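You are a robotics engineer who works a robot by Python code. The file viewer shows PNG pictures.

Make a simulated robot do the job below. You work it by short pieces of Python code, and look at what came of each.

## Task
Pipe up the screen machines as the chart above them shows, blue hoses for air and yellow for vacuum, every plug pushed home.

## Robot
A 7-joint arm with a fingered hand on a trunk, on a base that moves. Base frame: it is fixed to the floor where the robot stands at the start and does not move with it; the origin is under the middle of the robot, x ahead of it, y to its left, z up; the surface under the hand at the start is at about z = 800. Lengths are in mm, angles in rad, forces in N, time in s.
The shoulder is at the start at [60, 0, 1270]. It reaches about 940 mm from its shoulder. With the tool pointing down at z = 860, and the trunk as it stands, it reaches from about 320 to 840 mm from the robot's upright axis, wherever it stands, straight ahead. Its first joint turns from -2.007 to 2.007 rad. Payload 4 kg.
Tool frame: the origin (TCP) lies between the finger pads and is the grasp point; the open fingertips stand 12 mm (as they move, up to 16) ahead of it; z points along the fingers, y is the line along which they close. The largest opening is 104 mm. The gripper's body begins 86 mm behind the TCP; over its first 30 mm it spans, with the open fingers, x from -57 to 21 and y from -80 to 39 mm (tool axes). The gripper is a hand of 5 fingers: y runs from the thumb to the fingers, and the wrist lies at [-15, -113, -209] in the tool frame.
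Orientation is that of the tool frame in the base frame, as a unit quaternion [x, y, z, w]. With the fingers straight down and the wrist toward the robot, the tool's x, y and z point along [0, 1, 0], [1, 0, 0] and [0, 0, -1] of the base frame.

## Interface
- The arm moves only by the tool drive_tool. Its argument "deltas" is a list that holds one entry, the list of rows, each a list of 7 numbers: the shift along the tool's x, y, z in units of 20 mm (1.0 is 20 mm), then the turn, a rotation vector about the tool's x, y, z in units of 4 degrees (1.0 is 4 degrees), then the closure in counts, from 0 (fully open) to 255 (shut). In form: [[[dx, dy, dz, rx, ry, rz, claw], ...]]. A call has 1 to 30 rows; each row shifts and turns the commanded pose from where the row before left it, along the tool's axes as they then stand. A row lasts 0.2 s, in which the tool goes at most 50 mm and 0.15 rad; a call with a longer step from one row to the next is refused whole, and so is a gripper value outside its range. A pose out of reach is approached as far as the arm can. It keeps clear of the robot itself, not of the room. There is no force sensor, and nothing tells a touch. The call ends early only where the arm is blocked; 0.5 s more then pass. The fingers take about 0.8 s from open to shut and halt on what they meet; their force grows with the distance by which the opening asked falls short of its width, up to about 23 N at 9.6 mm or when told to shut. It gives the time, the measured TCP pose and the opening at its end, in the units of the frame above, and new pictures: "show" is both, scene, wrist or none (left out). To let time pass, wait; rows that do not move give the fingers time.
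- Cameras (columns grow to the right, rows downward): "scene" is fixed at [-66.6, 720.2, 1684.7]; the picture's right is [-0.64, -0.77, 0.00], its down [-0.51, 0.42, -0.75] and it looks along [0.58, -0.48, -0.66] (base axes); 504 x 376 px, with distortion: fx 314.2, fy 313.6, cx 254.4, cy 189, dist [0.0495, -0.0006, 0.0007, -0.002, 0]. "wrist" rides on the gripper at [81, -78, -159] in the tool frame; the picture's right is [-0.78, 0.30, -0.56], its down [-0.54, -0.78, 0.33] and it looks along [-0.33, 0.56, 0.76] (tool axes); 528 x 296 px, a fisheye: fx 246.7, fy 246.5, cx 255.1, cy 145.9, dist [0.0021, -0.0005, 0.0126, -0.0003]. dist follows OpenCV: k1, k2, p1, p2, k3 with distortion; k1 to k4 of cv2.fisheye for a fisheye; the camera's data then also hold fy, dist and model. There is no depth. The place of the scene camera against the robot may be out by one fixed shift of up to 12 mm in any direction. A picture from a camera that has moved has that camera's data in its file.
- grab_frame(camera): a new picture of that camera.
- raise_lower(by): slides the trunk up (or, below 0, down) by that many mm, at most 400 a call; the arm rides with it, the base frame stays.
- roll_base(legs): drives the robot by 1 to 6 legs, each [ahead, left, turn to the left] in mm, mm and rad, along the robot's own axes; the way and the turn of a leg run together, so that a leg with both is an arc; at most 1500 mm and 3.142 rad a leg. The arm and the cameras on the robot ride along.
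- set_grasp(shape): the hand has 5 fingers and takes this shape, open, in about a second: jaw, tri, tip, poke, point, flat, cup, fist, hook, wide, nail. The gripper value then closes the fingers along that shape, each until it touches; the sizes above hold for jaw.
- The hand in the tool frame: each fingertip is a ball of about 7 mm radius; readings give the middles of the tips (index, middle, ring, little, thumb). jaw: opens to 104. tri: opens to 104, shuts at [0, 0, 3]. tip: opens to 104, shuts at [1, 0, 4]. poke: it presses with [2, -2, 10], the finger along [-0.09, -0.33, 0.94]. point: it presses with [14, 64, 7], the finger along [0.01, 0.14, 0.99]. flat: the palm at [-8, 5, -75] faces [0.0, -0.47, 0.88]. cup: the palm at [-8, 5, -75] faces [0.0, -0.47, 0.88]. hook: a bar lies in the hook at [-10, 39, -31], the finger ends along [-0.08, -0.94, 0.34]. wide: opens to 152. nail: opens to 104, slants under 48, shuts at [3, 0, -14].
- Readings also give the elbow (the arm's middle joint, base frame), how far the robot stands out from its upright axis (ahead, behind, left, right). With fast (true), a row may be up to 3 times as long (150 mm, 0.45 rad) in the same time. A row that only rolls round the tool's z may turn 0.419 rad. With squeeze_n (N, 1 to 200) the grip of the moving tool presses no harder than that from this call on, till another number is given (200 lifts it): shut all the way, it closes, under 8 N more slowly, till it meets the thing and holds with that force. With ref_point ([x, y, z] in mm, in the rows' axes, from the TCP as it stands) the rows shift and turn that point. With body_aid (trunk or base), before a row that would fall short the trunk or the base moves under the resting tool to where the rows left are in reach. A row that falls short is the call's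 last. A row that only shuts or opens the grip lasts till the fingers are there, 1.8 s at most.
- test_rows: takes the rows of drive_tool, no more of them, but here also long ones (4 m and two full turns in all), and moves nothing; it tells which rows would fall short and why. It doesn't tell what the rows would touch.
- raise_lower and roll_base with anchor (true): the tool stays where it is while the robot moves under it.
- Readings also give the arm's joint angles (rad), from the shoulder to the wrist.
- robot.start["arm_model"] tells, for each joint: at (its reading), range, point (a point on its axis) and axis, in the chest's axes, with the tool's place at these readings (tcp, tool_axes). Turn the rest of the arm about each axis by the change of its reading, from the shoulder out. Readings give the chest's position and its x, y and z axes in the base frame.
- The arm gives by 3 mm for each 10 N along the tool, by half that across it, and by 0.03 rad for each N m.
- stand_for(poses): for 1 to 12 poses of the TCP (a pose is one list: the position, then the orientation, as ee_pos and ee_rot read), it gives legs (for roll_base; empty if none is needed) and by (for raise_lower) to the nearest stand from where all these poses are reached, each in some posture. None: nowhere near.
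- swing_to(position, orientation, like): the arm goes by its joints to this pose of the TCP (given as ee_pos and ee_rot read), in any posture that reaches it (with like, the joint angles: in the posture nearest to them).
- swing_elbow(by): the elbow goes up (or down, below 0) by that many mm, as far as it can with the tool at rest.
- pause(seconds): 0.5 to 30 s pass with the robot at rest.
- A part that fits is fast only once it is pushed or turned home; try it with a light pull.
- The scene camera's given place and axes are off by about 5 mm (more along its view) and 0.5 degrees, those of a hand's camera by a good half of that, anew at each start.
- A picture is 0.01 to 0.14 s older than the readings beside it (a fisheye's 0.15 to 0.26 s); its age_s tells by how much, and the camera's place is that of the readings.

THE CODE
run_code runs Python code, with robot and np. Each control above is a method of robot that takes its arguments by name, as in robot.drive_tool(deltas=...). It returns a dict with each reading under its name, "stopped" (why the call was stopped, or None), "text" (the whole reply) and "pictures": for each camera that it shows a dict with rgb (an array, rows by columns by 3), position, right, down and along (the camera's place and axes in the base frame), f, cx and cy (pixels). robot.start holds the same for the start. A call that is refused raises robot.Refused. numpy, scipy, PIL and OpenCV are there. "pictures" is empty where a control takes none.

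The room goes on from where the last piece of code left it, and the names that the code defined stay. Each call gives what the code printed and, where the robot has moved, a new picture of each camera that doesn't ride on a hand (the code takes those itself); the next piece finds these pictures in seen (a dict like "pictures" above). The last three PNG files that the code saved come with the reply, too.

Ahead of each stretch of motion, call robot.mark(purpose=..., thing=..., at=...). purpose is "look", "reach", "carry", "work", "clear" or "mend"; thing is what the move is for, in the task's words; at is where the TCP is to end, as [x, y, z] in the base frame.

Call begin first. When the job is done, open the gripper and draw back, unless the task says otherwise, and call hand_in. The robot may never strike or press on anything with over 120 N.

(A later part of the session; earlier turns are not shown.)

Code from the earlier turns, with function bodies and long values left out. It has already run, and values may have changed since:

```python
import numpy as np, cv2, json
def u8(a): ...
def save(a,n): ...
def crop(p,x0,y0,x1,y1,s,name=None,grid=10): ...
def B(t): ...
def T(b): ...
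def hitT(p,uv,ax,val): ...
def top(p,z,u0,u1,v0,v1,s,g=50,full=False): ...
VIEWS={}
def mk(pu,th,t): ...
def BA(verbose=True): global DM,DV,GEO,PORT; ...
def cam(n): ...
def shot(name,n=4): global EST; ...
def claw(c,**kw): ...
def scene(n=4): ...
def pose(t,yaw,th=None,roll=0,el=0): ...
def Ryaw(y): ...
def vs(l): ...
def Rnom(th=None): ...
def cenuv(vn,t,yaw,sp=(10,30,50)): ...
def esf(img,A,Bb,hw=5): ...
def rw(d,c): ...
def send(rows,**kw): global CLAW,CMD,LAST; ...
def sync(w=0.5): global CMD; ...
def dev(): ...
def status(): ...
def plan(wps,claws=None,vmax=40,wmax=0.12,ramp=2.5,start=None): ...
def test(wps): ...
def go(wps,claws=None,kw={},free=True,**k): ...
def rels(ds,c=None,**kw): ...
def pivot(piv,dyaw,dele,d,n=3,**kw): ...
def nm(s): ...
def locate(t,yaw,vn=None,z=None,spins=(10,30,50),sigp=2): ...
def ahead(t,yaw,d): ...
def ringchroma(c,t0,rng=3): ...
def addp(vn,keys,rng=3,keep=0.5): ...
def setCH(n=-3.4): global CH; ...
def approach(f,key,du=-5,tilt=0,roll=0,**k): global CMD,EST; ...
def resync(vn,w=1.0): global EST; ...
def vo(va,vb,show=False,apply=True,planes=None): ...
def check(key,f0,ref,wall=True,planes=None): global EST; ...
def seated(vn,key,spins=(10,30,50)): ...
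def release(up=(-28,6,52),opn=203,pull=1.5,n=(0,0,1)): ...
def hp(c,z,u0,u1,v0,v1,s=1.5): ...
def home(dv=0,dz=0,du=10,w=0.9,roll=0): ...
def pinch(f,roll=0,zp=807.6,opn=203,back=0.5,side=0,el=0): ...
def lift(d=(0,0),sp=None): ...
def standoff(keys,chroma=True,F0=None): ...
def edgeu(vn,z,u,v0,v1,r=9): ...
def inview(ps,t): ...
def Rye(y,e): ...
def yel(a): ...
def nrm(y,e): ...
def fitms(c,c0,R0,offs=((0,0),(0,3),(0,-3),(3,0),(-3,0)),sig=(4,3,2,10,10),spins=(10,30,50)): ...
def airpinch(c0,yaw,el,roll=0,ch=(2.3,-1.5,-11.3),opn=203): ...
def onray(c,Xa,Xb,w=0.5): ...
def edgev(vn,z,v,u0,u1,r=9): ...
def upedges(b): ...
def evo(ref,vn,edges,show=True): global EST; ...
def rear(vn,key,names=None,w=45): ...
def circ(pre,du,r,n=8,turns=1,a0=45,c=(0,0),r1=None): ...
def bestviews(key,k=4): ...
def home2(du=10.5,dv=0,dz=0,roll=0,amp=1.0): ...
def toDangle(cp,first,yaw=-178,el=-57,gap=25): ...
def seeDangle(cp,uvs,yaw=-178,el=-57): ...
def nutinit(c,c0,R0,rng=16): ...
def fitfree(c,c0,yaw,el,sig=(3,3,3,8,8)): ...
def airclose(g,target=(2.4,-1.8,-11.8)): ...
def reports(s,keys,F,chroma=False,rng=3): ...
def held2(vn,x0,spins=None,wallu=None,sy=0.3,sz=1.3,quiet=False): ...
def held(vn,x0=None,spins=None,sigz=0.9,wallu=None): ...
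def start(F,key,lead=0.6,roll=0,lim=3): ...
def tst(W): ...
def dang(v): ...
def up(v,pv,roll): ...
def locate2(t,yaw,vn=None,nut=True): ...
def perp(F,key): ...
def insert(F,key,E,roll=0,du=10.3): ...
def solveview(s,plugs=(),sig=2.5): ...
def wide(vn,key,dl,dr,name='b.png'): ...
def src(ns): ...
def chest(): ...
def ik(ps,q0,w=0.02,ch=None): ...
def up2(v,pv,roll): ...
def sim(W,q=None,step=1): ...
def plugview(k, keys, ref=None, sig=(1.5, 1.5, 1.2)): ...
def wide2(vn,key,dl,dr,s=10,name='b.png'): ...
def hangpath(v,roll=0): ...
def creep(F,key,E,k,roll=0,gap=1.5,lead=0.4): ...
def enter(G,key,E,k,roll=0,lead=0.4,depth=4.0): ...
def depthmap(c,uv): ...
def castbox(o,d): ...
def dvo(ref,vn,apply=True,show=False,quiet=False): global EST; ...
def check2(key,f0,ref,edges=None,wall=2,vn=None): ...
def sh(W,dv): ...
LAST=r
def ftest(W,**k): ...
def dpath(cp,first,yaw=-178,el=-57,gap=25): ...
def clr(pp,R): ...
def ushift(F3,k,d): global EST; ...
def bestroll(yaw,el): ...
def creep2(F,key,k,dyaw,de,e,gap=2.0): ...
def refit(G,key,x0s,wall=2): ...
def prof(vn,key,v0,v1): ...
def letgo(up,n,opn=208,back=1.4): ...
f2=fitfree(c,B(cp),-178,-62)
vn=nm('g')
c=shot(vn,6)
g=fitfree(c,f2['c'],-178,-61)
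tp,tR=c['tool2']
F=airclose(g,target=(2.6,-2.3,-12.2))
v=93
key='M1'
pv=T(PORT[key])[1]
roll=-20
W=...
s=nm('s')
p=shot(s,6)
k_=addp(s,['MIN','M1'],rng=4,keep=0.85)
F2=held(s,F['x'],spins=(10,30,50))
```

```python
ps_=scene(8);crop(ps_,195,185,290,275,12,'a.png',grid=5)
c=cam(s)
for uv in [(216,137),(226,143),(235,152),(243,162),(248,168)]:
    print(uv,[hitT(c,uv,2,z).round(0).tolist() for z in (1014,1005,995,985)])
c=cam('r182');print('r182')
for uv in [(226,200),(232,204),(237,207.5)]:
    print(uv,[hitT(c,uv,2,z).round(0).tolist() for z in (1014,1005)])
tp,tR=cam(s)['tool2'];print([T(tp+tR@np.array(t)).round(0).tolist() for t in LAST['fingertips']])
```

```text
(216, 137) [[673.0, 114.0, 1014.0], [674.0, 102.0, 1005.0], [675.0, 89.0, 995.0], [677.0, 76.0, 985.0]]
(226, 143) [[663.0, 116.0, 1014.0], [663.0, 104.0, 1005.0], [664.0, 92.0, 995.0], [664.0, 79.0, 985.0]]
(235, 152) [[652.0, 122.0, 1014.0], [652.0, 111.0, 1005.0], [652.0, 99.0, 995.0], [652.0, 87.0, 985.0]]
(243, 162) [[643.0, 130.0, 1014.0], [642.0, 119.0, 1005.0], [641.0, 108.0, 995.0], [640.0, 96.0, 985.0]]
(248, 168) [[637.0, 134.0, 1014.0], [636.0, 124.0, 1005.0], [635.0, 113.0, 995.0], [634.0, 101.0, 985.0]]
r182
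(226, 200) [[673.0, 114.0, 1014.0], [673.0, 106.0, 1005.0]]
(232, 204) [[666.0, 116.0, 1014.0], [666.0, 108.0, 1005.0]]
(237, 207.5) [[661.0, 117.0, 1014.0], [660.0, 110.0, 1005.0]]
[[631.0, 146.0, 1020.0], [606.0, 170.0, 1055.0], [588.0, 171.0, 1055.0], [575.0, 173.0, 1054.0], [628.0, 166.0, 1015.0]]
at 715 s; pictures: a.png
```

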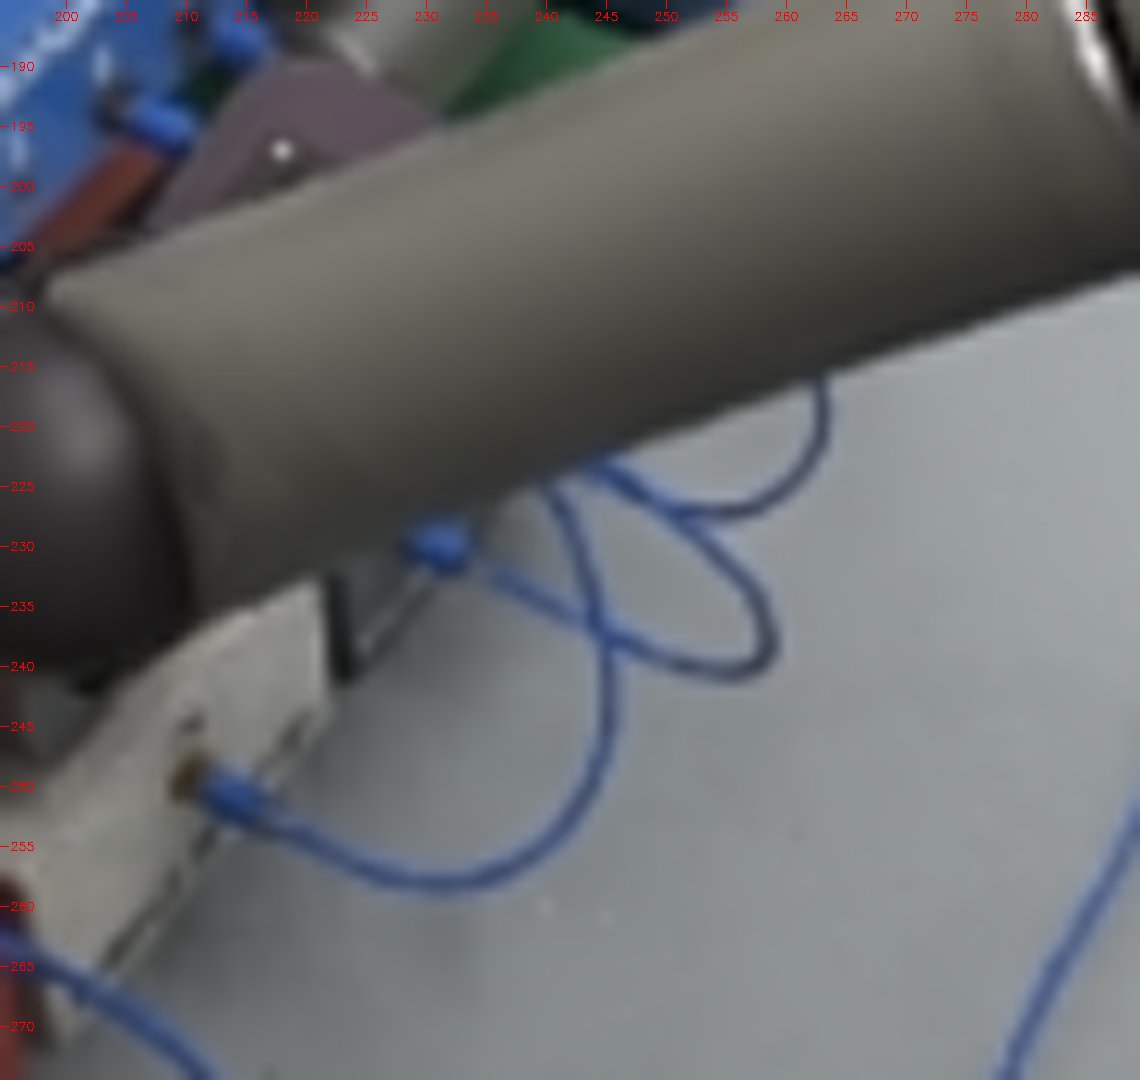

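```python
for x0 in (np.r_[0.3,0.3,0.7,0,3,42],np.r_[0.3,0.3,0.7,3.5,10,42]): f=held(s,x0)
mk('work','blue hose plug into air manifold 1',T(PORT[key])-[17,0,0])
approach(F2,key,du=-5,tilt=0,roll=roll)
F3=check2(key,F2,s);k=F3['vn'];pc,pt,n=perp(F3,key);print(pc,pt,n)
d=plugview(k,['M2','M3','UP','TOUT'],s)
```

```text
s186 x [ 0.4 -0.  -0.1  2.4  7.9 42.3] ym 0.3 cost 0.56 tip [ 657.   156.7 1015.4] centre [ 631.1  155.  1014. ] yaw 3.9 el 3.1
s186 x [ 0.5  0.1  0.   2.3  8.2 42. ] ym 0.3 cost 0.53 tip [ 657.1  156.8 1015.6] centre [ 631.2  155.1 1014. ] yaw 3.9 el 3.4
t 716.2 pinch [ 673.8  149.6 1017.2] yaw -4.0 el -5.6 roll -20.0 gap 3.8 dev [-0.5 -1.  -0.9] [ 0.22 -0.53  0.27] q [-0.049, 0.895, 0.703, 1.283, 1.559, -1.524, -0.817] [3.5, 7.8, -12.9] [1.2, -12.3, -15.3]
dvo s186 k187 d [-3.1  0.5 -0.2] [-0.16 -0.21 -0.07] sd [0.16 0.24 0.38] rms 0.55
k187 x [ 0.2  0.6  1.1  1.1  6.4 41.7] ym 0.3 cost 0.54 tip [ 699.2  152.6 1013.2] centre [ 673.2  153.  1013.1] yaw -0.9 el 0.2
   tip-port [-7.2 -0.1 -1.1] centre-port [-33.2   0.3  -1.1] dev [-2.   0.2 -1.2]
1.005990543746628 0.665652838107759 [ 0.7111966  -0.70299317]
k187 M2 centre-port [-18.6   2.2  -0. ] [-1.6  2.2 -0.  -2.1  1.  60.3] cost 0.87
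s186 M2 centre-port [-17.8   0.5   0.3] [-0.8  0.5  0.3 -2.3  0.4 -0.4] cost 0.39
k187 M3 centre-port [-18.6   1.3  -0. ] [-1.6  1.3 -0.  -2.4  1.1 27.7] cost 0.88
s186 M3 centre-port [-17.1  -0.9   0.1] [-0.1 -0.9  0.1  0.1  0.2 27.3] cost 0.40
k187 UP centre-port [-21.7   3.8  -0. ] [-4.7  3.8 -0.  -1.7  0.2 10. ] cost 0.37
s186 UP centre-port [-16.8   0.7  -0. ] [ 0.2  0.7 -0.  -2.   0.2 14.2] cost 0.26
k187 TOUT centre-port [-19.9  -2.7   0.4] [-2.9 -2.7  0.4 -6.2  2.4 33.4] cost 0.88
s186 TOUT centre-port [-18.4   0.5   0.1] [-1.4  0.5  0.1 -0.7  0.6 -1.5] cost 0.82
shift [ 1.3 -4.8 -2.2] res [ 3.1  0.9  0.9 -1.9 -6.5 -1.8 -0.4  2.7] sd [0.2 0.6 0.5]
at 716 s; pictures: scene, a.png
```

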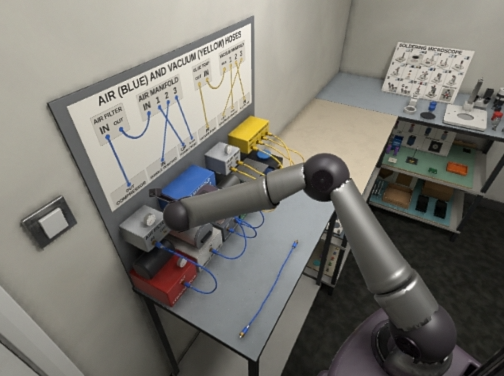

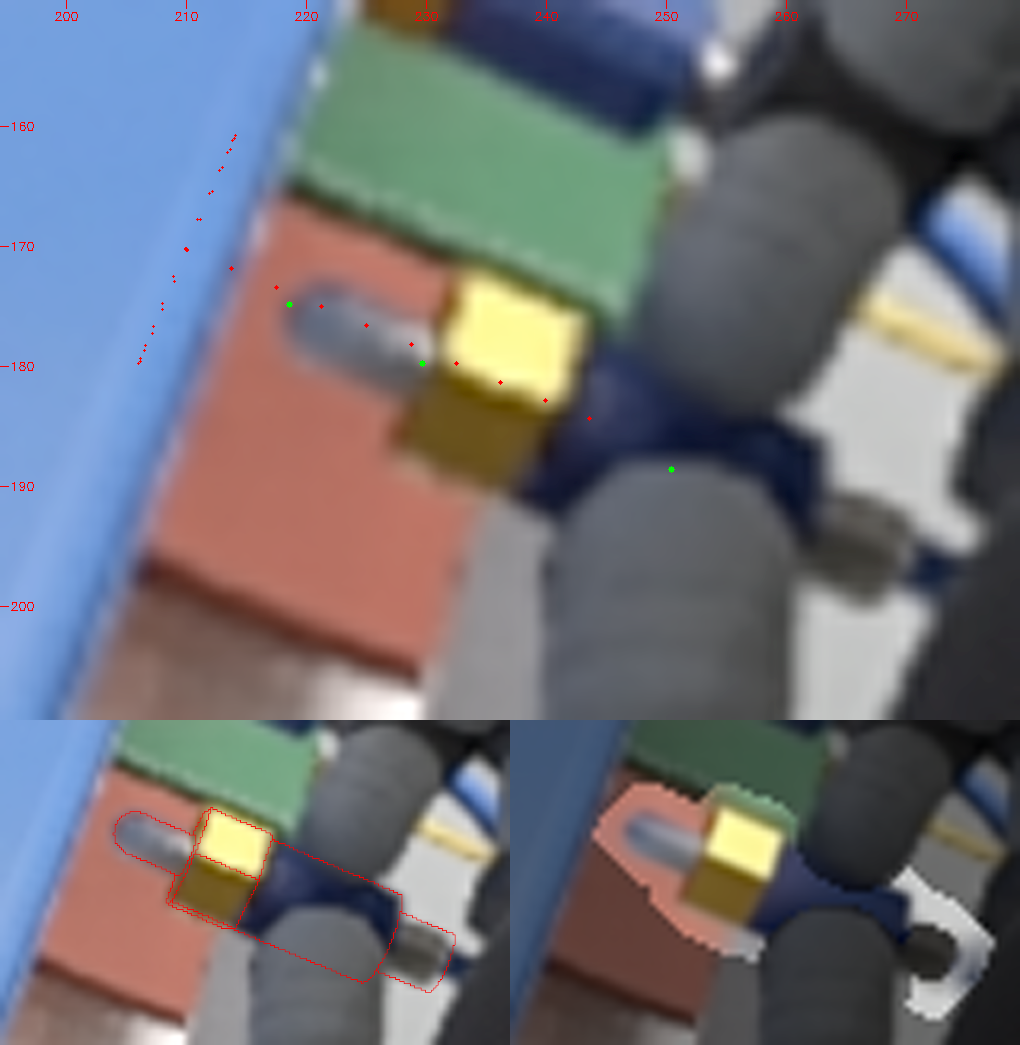

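```python
def topv(vn,u0,u1,v0,v1,z=1014.2,s=9): return u8(255*(top(cam(vn),z,u0,u1,v0,v1,s,g=10,full=True)/255.)**0.7)
save(np.vstack([topv(s,668,712,60,175),topv(k,668,712,60,175)]),'a.png')
crop(VIEWS[k],0,0,528,296,3,'b.png',grid=20)
```

```text
at 716 s; pictures: a.png, b.png
```

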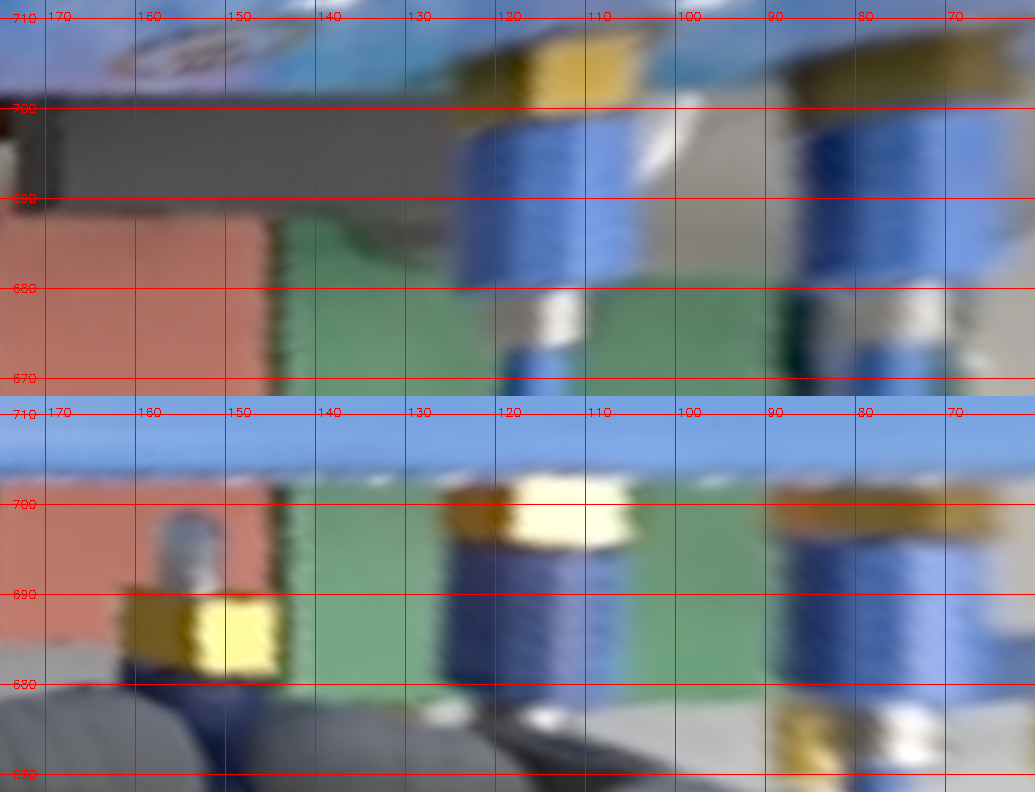

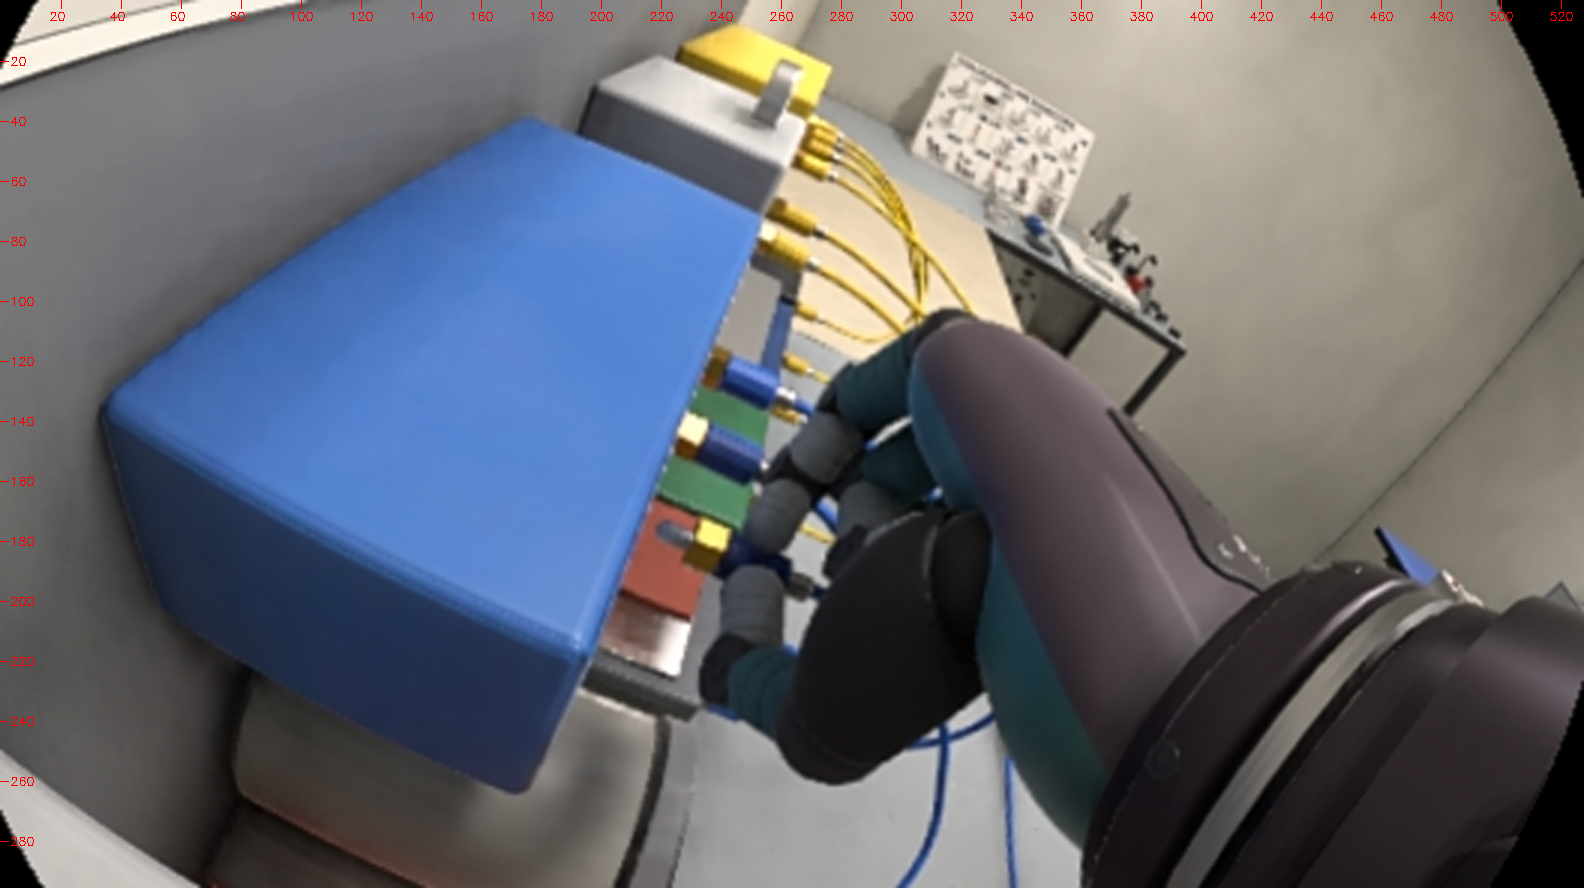

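```python
ushift(F3,k,[1.5]);DV[k][:3]+=B([0,-0.6,0]);EST=(LAST,cam(k)['tool2'])
rels([[1.6,0,0.5],[2.4,0,0]])
G=check2(key,F3,k);pc,pt,n=perp(G,key);print('in-picture: centre %.1f tip %.1f'%(pc,pt))
save(topv(G['vn'],668,712,60,175),'b.png')
```

```text
t 717.0 pinch [ 678.4  149.4 1016.7] yaw -4.0 el -5.6 roll -20.0 gap 3.8 dev [ 0.3 -0.9 -1.6] [ 0.15 -0.37  0.19] q [-0.054, 0.904, 0.702, 1.265, 1.557, -1.524, -0.824] [3.7, 8.1, -14.0] [1.2, -12.3, -15.3]
dvo k187 k188 d [-1.9  0.1  0.5] [-0.06  0.03  0.01] sd [0.09 0.07 0.08] rms 0.16
k188 x [ 0.1  0.3  0.2  0.3  5.7 41.2] ym 0.1 cost 0.56 tip [ 703.3  151.  1012.5] centre [ 677.3  151.9 1012.6] yaw -1.8 el -0.2
   tip-port [-3.  -1.7 -1.7] centre-port [-29.   -0.8  -1.7] dev [-1.6 -0.3 -1.5]
in-picture: centre 0.6 tip 0.0
at 717 s; pictures: scene, a.png, b.png
```

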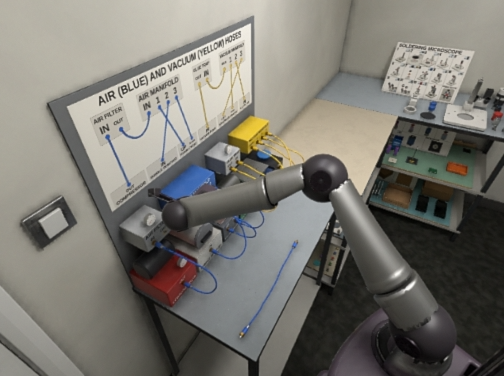

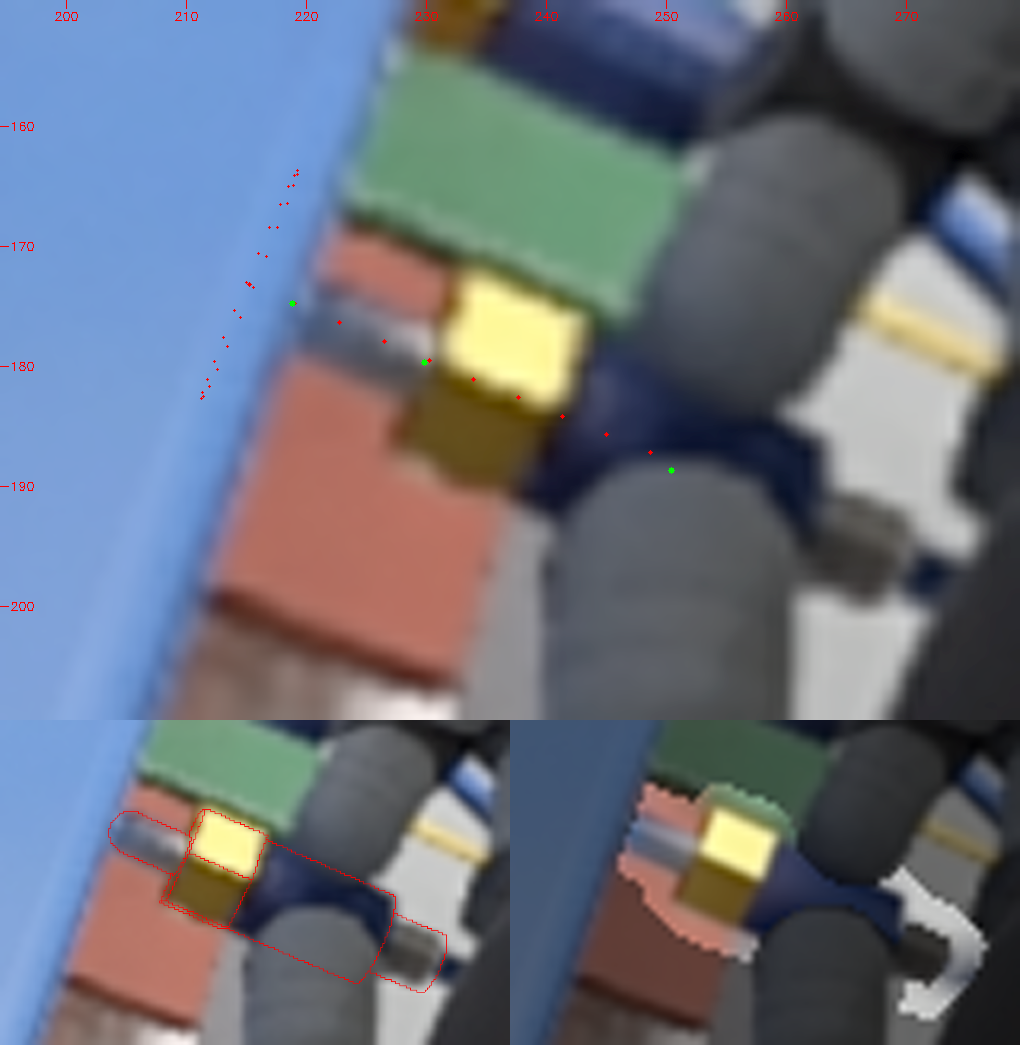

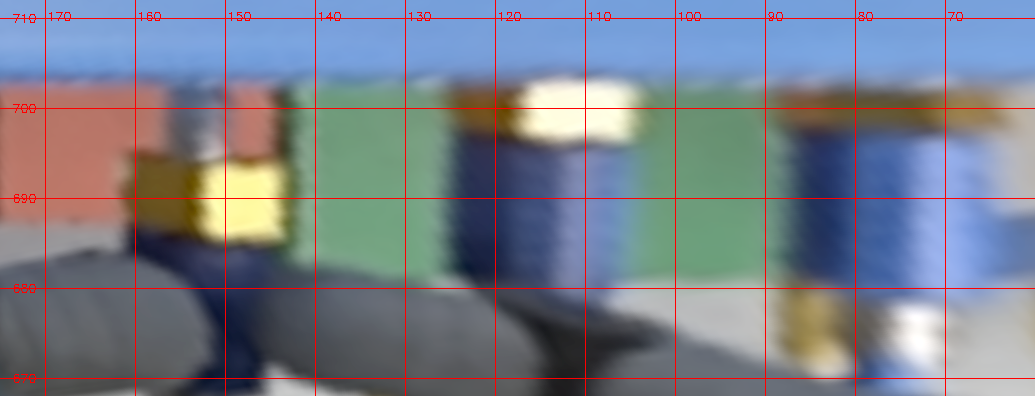

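```python
rels([[0.6,1.0,1.5],[0.6,0,0],[2.2,0,0],[2.6,0.4,-0.1],[0,0,0]])
G2=check2(key,G,k);pc,pt,n=perp(G2,key);print('in-picture: centre %.1f tip %.1f'%(pc,pt))
save(topv(G2['vn'],668,712,60,175),'b.png')
```

```text
t 718.2 pinch [ 684.   151.2 1018.6] yaw -3.9 el -5.6 roll -20.0 gap 3.9 dev [-0.1 -0.5 -1.1] [ 0.14 -0.35  0.3 ] q [-0.065, 0.915, 0.7, 1.239, 1.555, -1.527, -0.838] [3.7, 8.1, -14.0] [1.2, -12.3, -15.3]
dvo k187 k189 d [-1.9  0.2  0.6] [-0.05  0.02 -0.03] sd [0.1  0.08 0.09] rms 0.19
k189 x [-0.1  0.4  0.   0.4  8.  40.8] ym 0.1 cost 0.65 tip [ 707.1  153.4 1015.3] centre [ 681.1  153.8 1014.5] yaw -0.9 el 1.9
   tip-port [0.8 0.7 1.1] centre-port [-25.2   1.1   0.2] dev [-3.6  0.2 -0.8]
in-picture: centre 0.6 tip -0.3
at 718 s; pictures: scene, a.png, b.png
```

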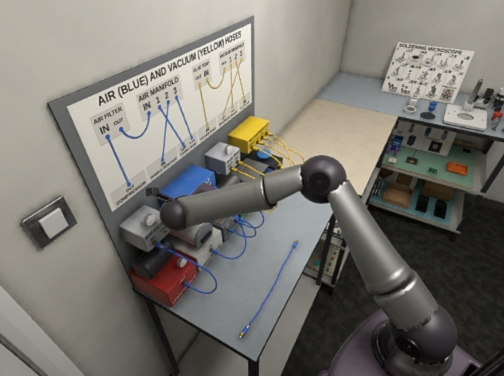

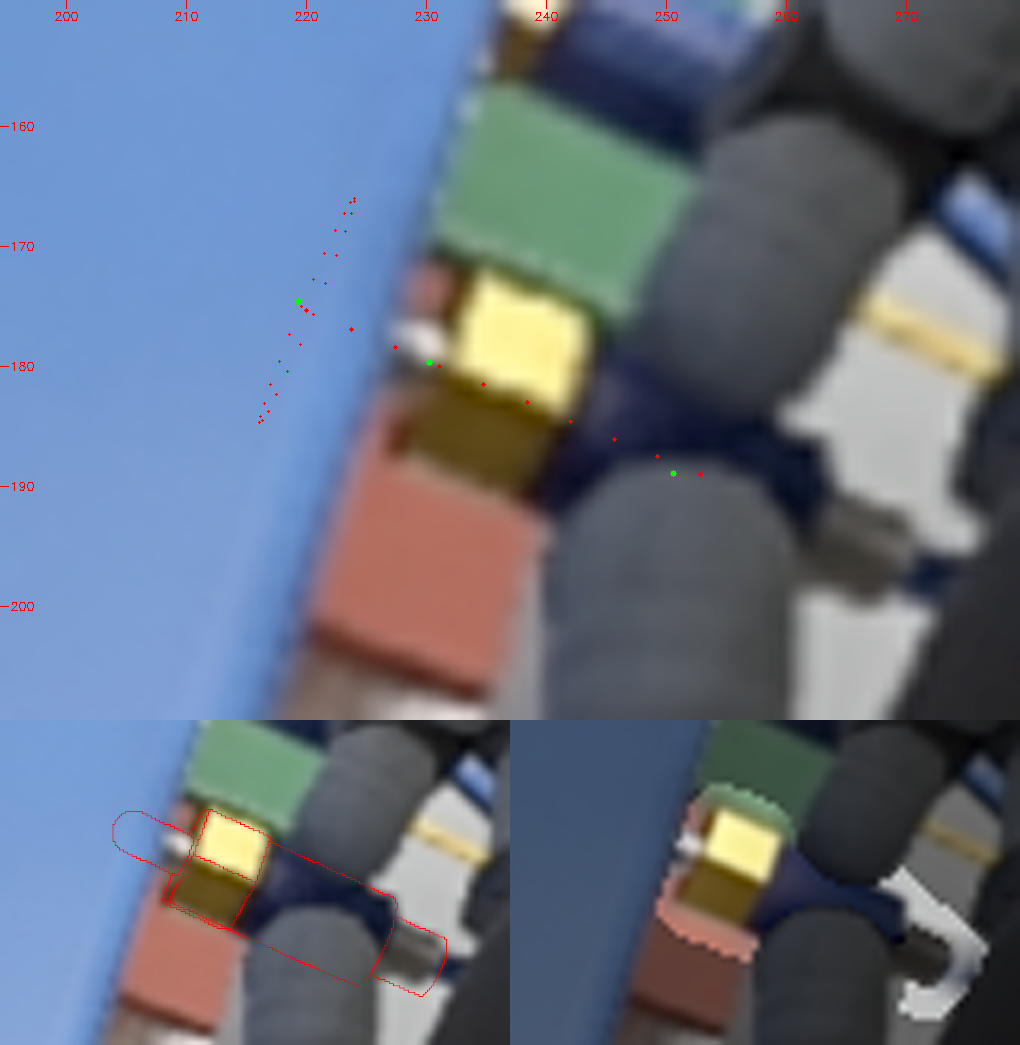

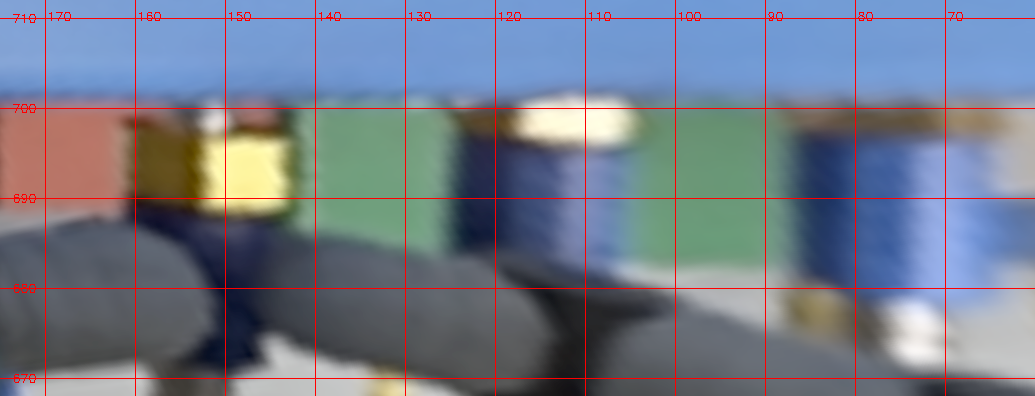

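```python
rels([[1.1,0,0],[1.3,0.1,0],[1.1,0.1,0],[0,0,0]])
G=check2(key,G2,k);pc,pt,n=perp(G,key);print('in-picture: centre %.1f tip %.1f'%(pc,pt))
save(topv(G['vn'],668,712,60,175),'b.png')
```

```text
t 719.0 pinch [ 684.9  151.  1018.8] yaw -3.9 el -5.6 roll -20.0 gap 3.9 dev [-2.7 -0.9 -0.9] [ 0.14 -0.35  0.3 ] q [-0.07, 0.922, 0.698, 1.225, 1.553, -1.529, -0.845] [4.5, 6.7, -13.7] [0.8, -11.4, -15.5]
dvo k187 k190 d [-0.9 -0.   0.5] [-0.07 -0.09 -0.02] sd [0.1  0.08 0.09] rms 0.19
k190 x [-1.   0.3 -0.1 -0.9  5.8 38.7] ym 0.4 cost 0.69 tip [ 709.1  152.3 1014.7] centre [ 683.1  153.6 1014.5] yaw -2.8 el 0.4
   tip-port [ 2.7 -0.4  0.5] centre-port [-23.2   0.9   0.3] dev [-4.2 -0.3 -0.8]
in-picture: centre 0.4 tip -0.6
at 719 s; pictures: scene, a.png, b.png
```

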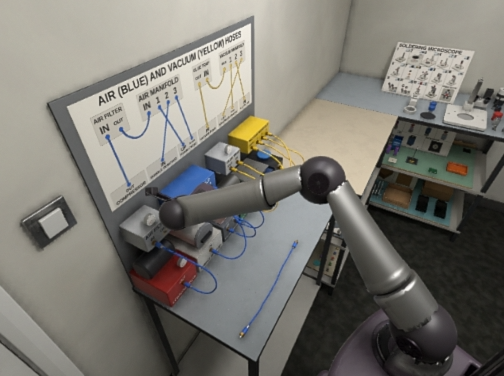

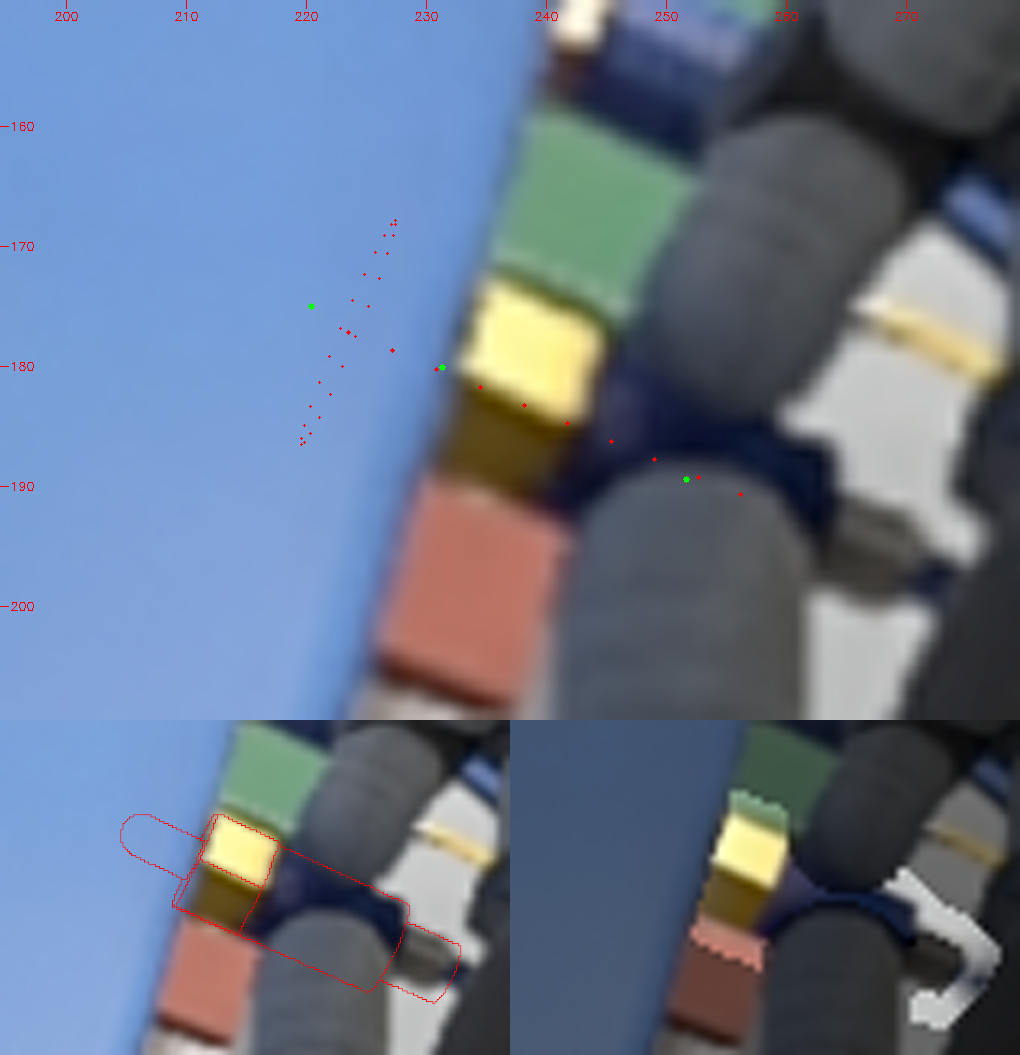

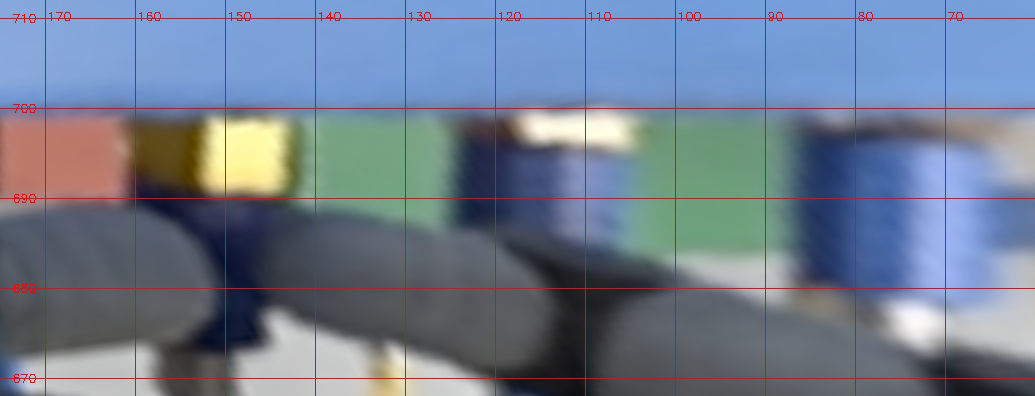

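```python
home2(9.5,-0.6,0.2,roll)
H=check2(key,G,k);vn=H['vn'];print(perp(H,key)[:2])
save(topv(vn,668,712,60,175),'b.png')
```

```text
t 721.3 pinch [ 692.4  151.1 1019.8] yaw -4.4 el -5.8 roll -20.0 gap 4.8 dev [-4.7 -1.3  0.3] [ 0.14 -0.19 -0.21] q [-0.084, 0.944, 0.693, 1.173, 1.555, -1.536, -0.873] [3.6, 7.2, -15.2] [0.2, -11.6, -15.5]
dvo k187 k191 d [-0.7  0.2  0.7] [ 0.09 -0.01  0.05] sd [0.09 0.1  0.1 ] rms 0.26
k191 x [-4.   0.5 -1.5  0.6 -1.4 32.3] ym 0.2 cost 0.69 tip [ 713.3  151.7 1012. ] centre [ 687.5  153.6 1015.2] yaw -4.3 el -7.2
   tip-port [ 6.9 -1.  -2.2] centre-port [-18.8   0.9   1. ] dev [-6.2 -0.6  1.2]
(-0.03457299239486846, 0.8077480119939875)
at 721 s; pictures: scene, a.png, b.png
```

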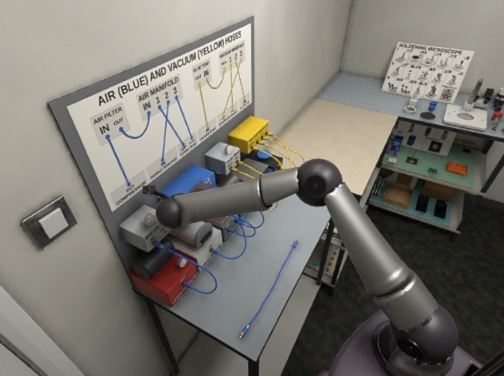

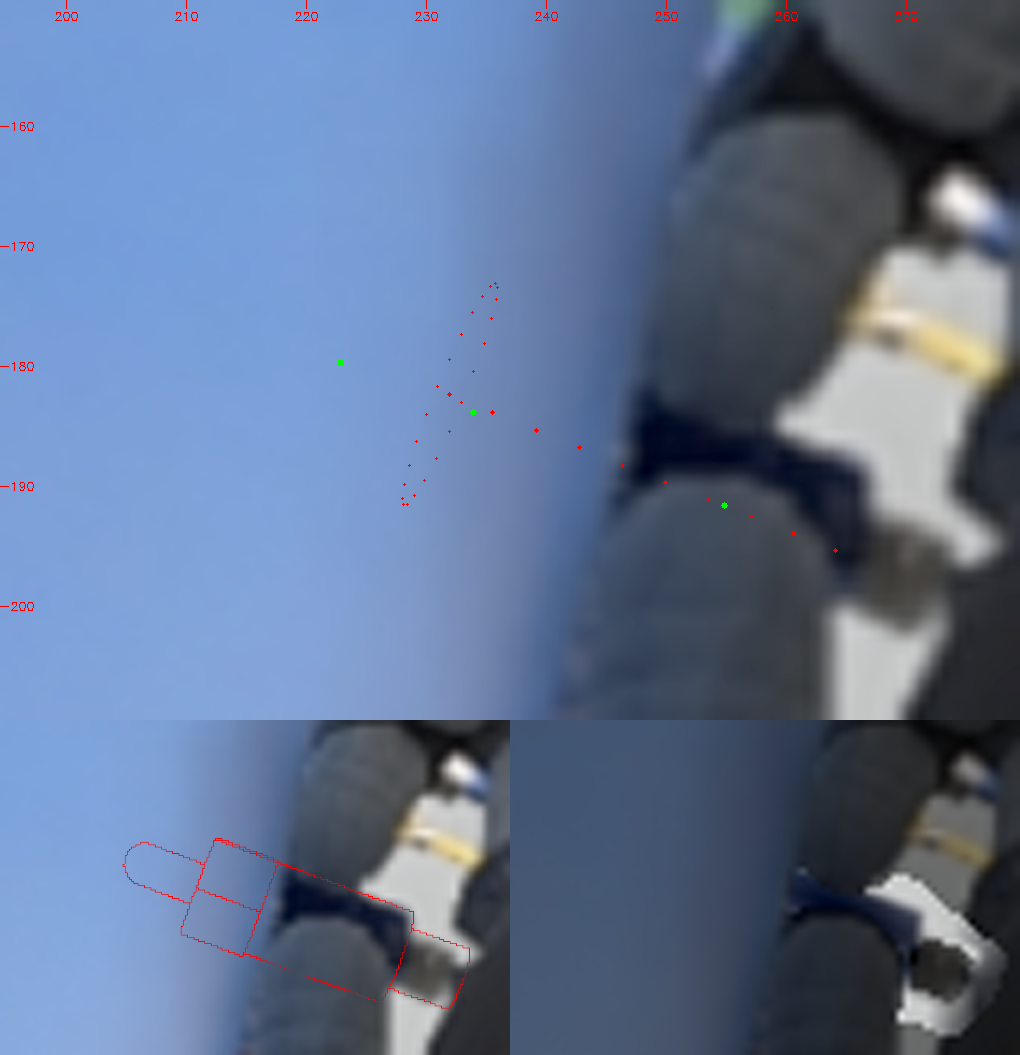

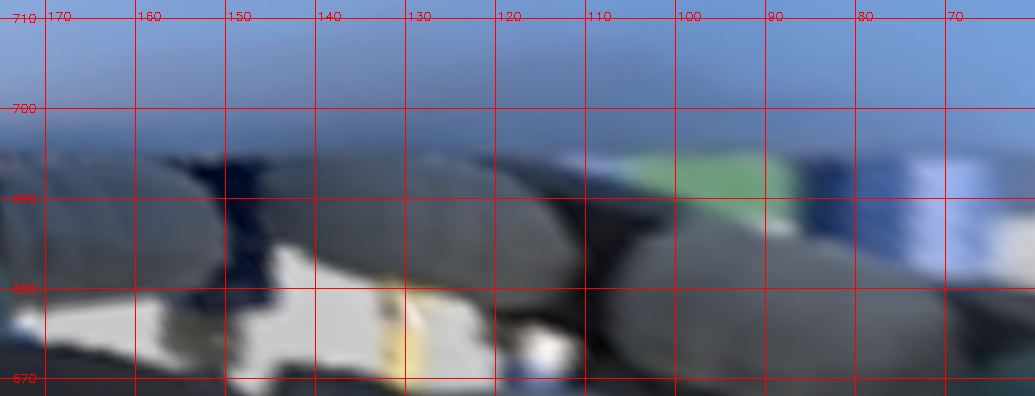

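```python
def topg(vn,u0,u1,v0,v1,z=1014.2,s=16,gm=0.5): return u8(255*(top(cam(vn),z,u0,u1,v0,v1,s,g=5,full=True)/255.)**gm)
save(np.vstack([topg('k190',664,688,100,165),topg(vn,664,688,100,165),topg('k188',664,688,60,125)]),'a.png')
```

```text
at 721 s; pictures: a.png
```

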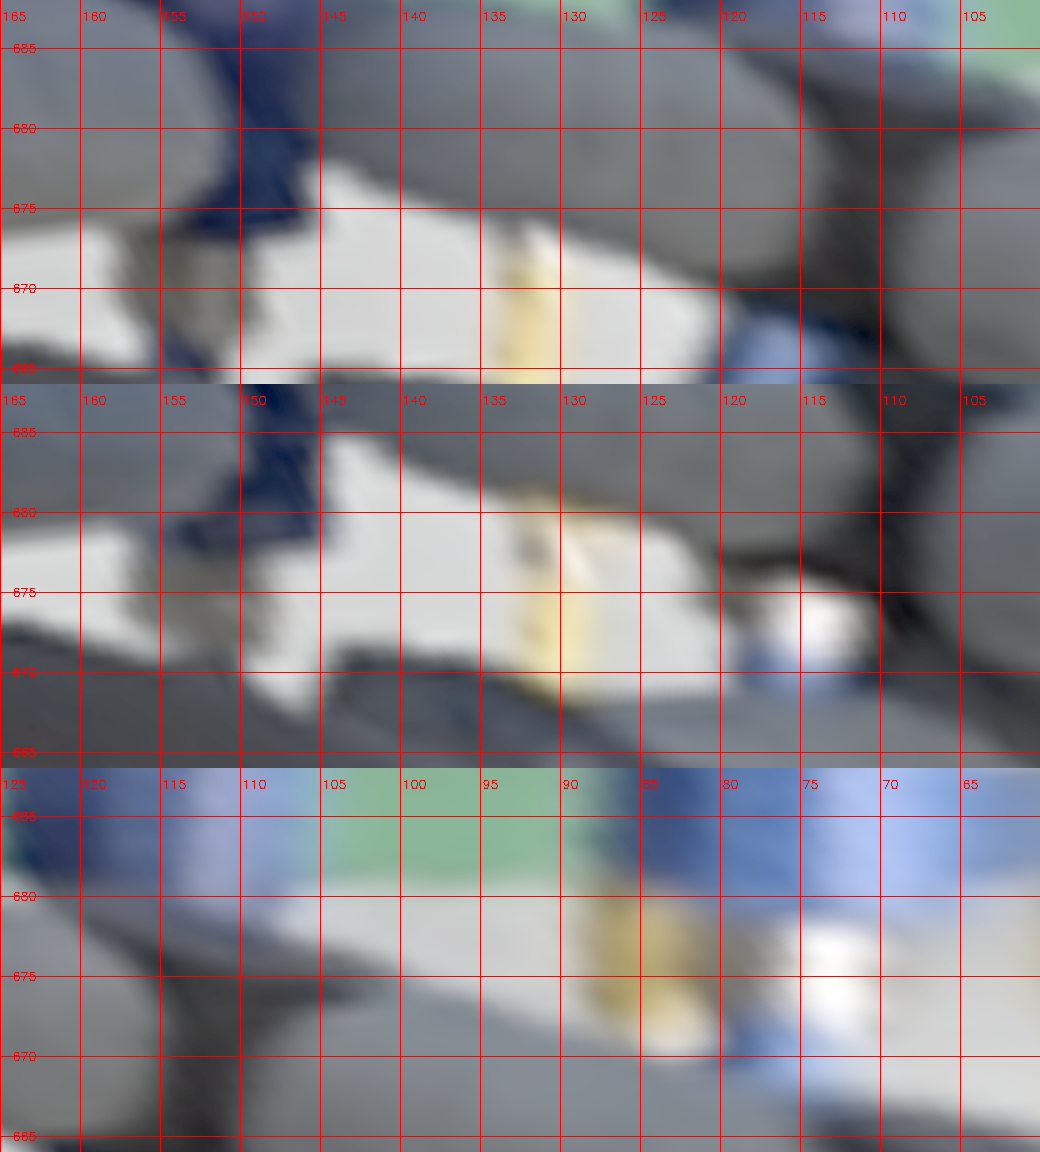

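```python
v0=vn
rels([[0.7,0.6,-0.6],[0.7,-0.2,-0.7],[0.6,-0.9,0.3],[0.5,0.2,0.6],[0,0.3,0],[0,0,0]])
vn=nm('k');shot(vn);dvo(k,vn);EST=(LAST,cam(vn)['tool2']);print(dev()[0])
save(np.vstack([topg(v0,664,688,100,165),topg(vn,664,688,100,165)]),'a.png')
```

```text
t 722.6 pinch [ 692.7  151.3 1019.9] yaw -4.4 el -5.6 roll -20.0 gap 4.6 dev [-6.9 -1.2  0.8] [ 0.12 -0.3  -0.19] q [-0.086, 0.946, 0.693, 1.169, 1.553, -1.536, -0.873] [3.6, 7.2, -15.2] [0.2, -11.6, -15.5]
dvo k187 k192 d [-0.8  0.1  0.7] [0.05 0.   0.03] sd [0.09 0.11 0.1 ] rms 0.26
[-8.3 -0.5  1.7]
at 723 s; pictures: scene, a.png
```

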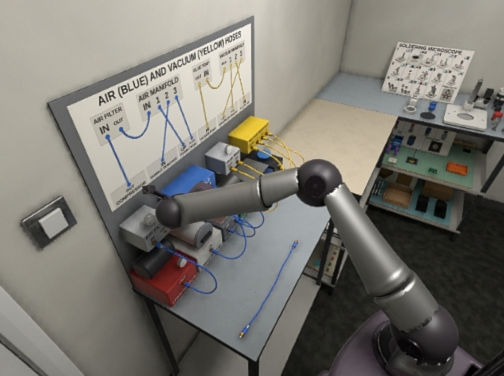

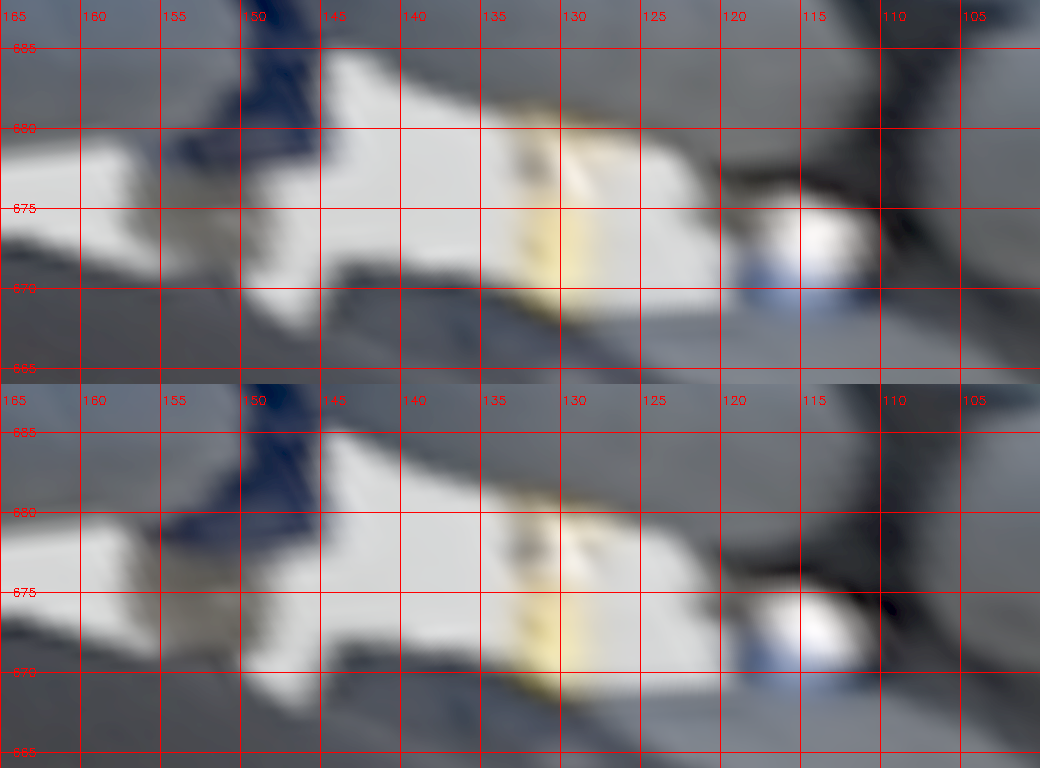

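```python
mk('clear','blue hose plug in air manifold 1',[657,170,1068])
release(up=(-34,18,50),opn=208,pull=2.0,n=(0,0.34,0.94))
vn=nm('r');p=shot(vn,6);crop(p,0,0,528,296,3,'b.png',grid=20)
solveview(vn,['UP','M3','M2','TOUT'])
for kk in ('M1','M2','M3'): g1=seated(vn,kk)
save(topv(vn,664,712,60,210,s=9),'a.png')
```

```text
t 723.6 pinch [ 692.2  151.4 1019.6] yaw -4.0 el -5.6 roll -20.0 gap 4.5 dev [ 2.9 -0.8 -0. ] [ 0.15 -0.37  0.19] q [-0.077, 0.932, 0.696, 1.194, 1.555, -1.531, -0.862] [3.6, 7.2, -15.2] [0.8, -12.0, -14.4]
t 725.3 pinch [ 656.   168.4 1070.5] yaw -4.2 el -5.9 roll -19.8 gap 19.7 dev [-0.3 -1.8  0.9] [ 0.35 -0.07  0.03] q [-0.052, 0.791, 0.744, 1.304, 1.623, -1.587, -0.873] [2.5, 16.7, -13.8] [2.1, -18.2, -15.3]
r193 UP centre-port [-17.9   0.9  -0. ] [-0.9  0.9 -0.  -2.4  0.3 17.4] cost 0.41
r193 M3 centre-port [-20.1  -2.5   0.1] [-3.1 -2.5  0.1 -0.5  0.7 27.3] cost 0.52
r193 M2 centre-port [-20.2  -1.1  -0. ] [-3.2 -1.1 -0.  -0.4  0.4  4.8] cost 0.65
r193 TOUT centre-port [-20.4  -3.    0.2] [-3.4 -3.   0.2 -1.8  1.2 52.6] cost 0.73
view shift [ 2.5 -0.9 -2.1] [-0.02  0.1   0.03] res [ 3.1 -0.4 -0.9  1.  -0.7 -0.7 -0.9 -0.1] sd [0.4 1.  0.9]
r193 M1 centre-port [-17.7  -0.1   0.2] [-0.7 -0.1  0.2 -0.6  0.7 26.1] cost 0.51
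r193 M2 centre-port [-17.8   0.   -0. ] [-0.8  0.  -0.   0.   0.6  4. ] cost 0.63
r193 M3 centre-port [-17.8  -0.9   0.1] [-0.8 -0.9  0.1 -0.8  0.6 26.1] cost 0.50
at 725 s; pictures: scene, b.png, a.png
```

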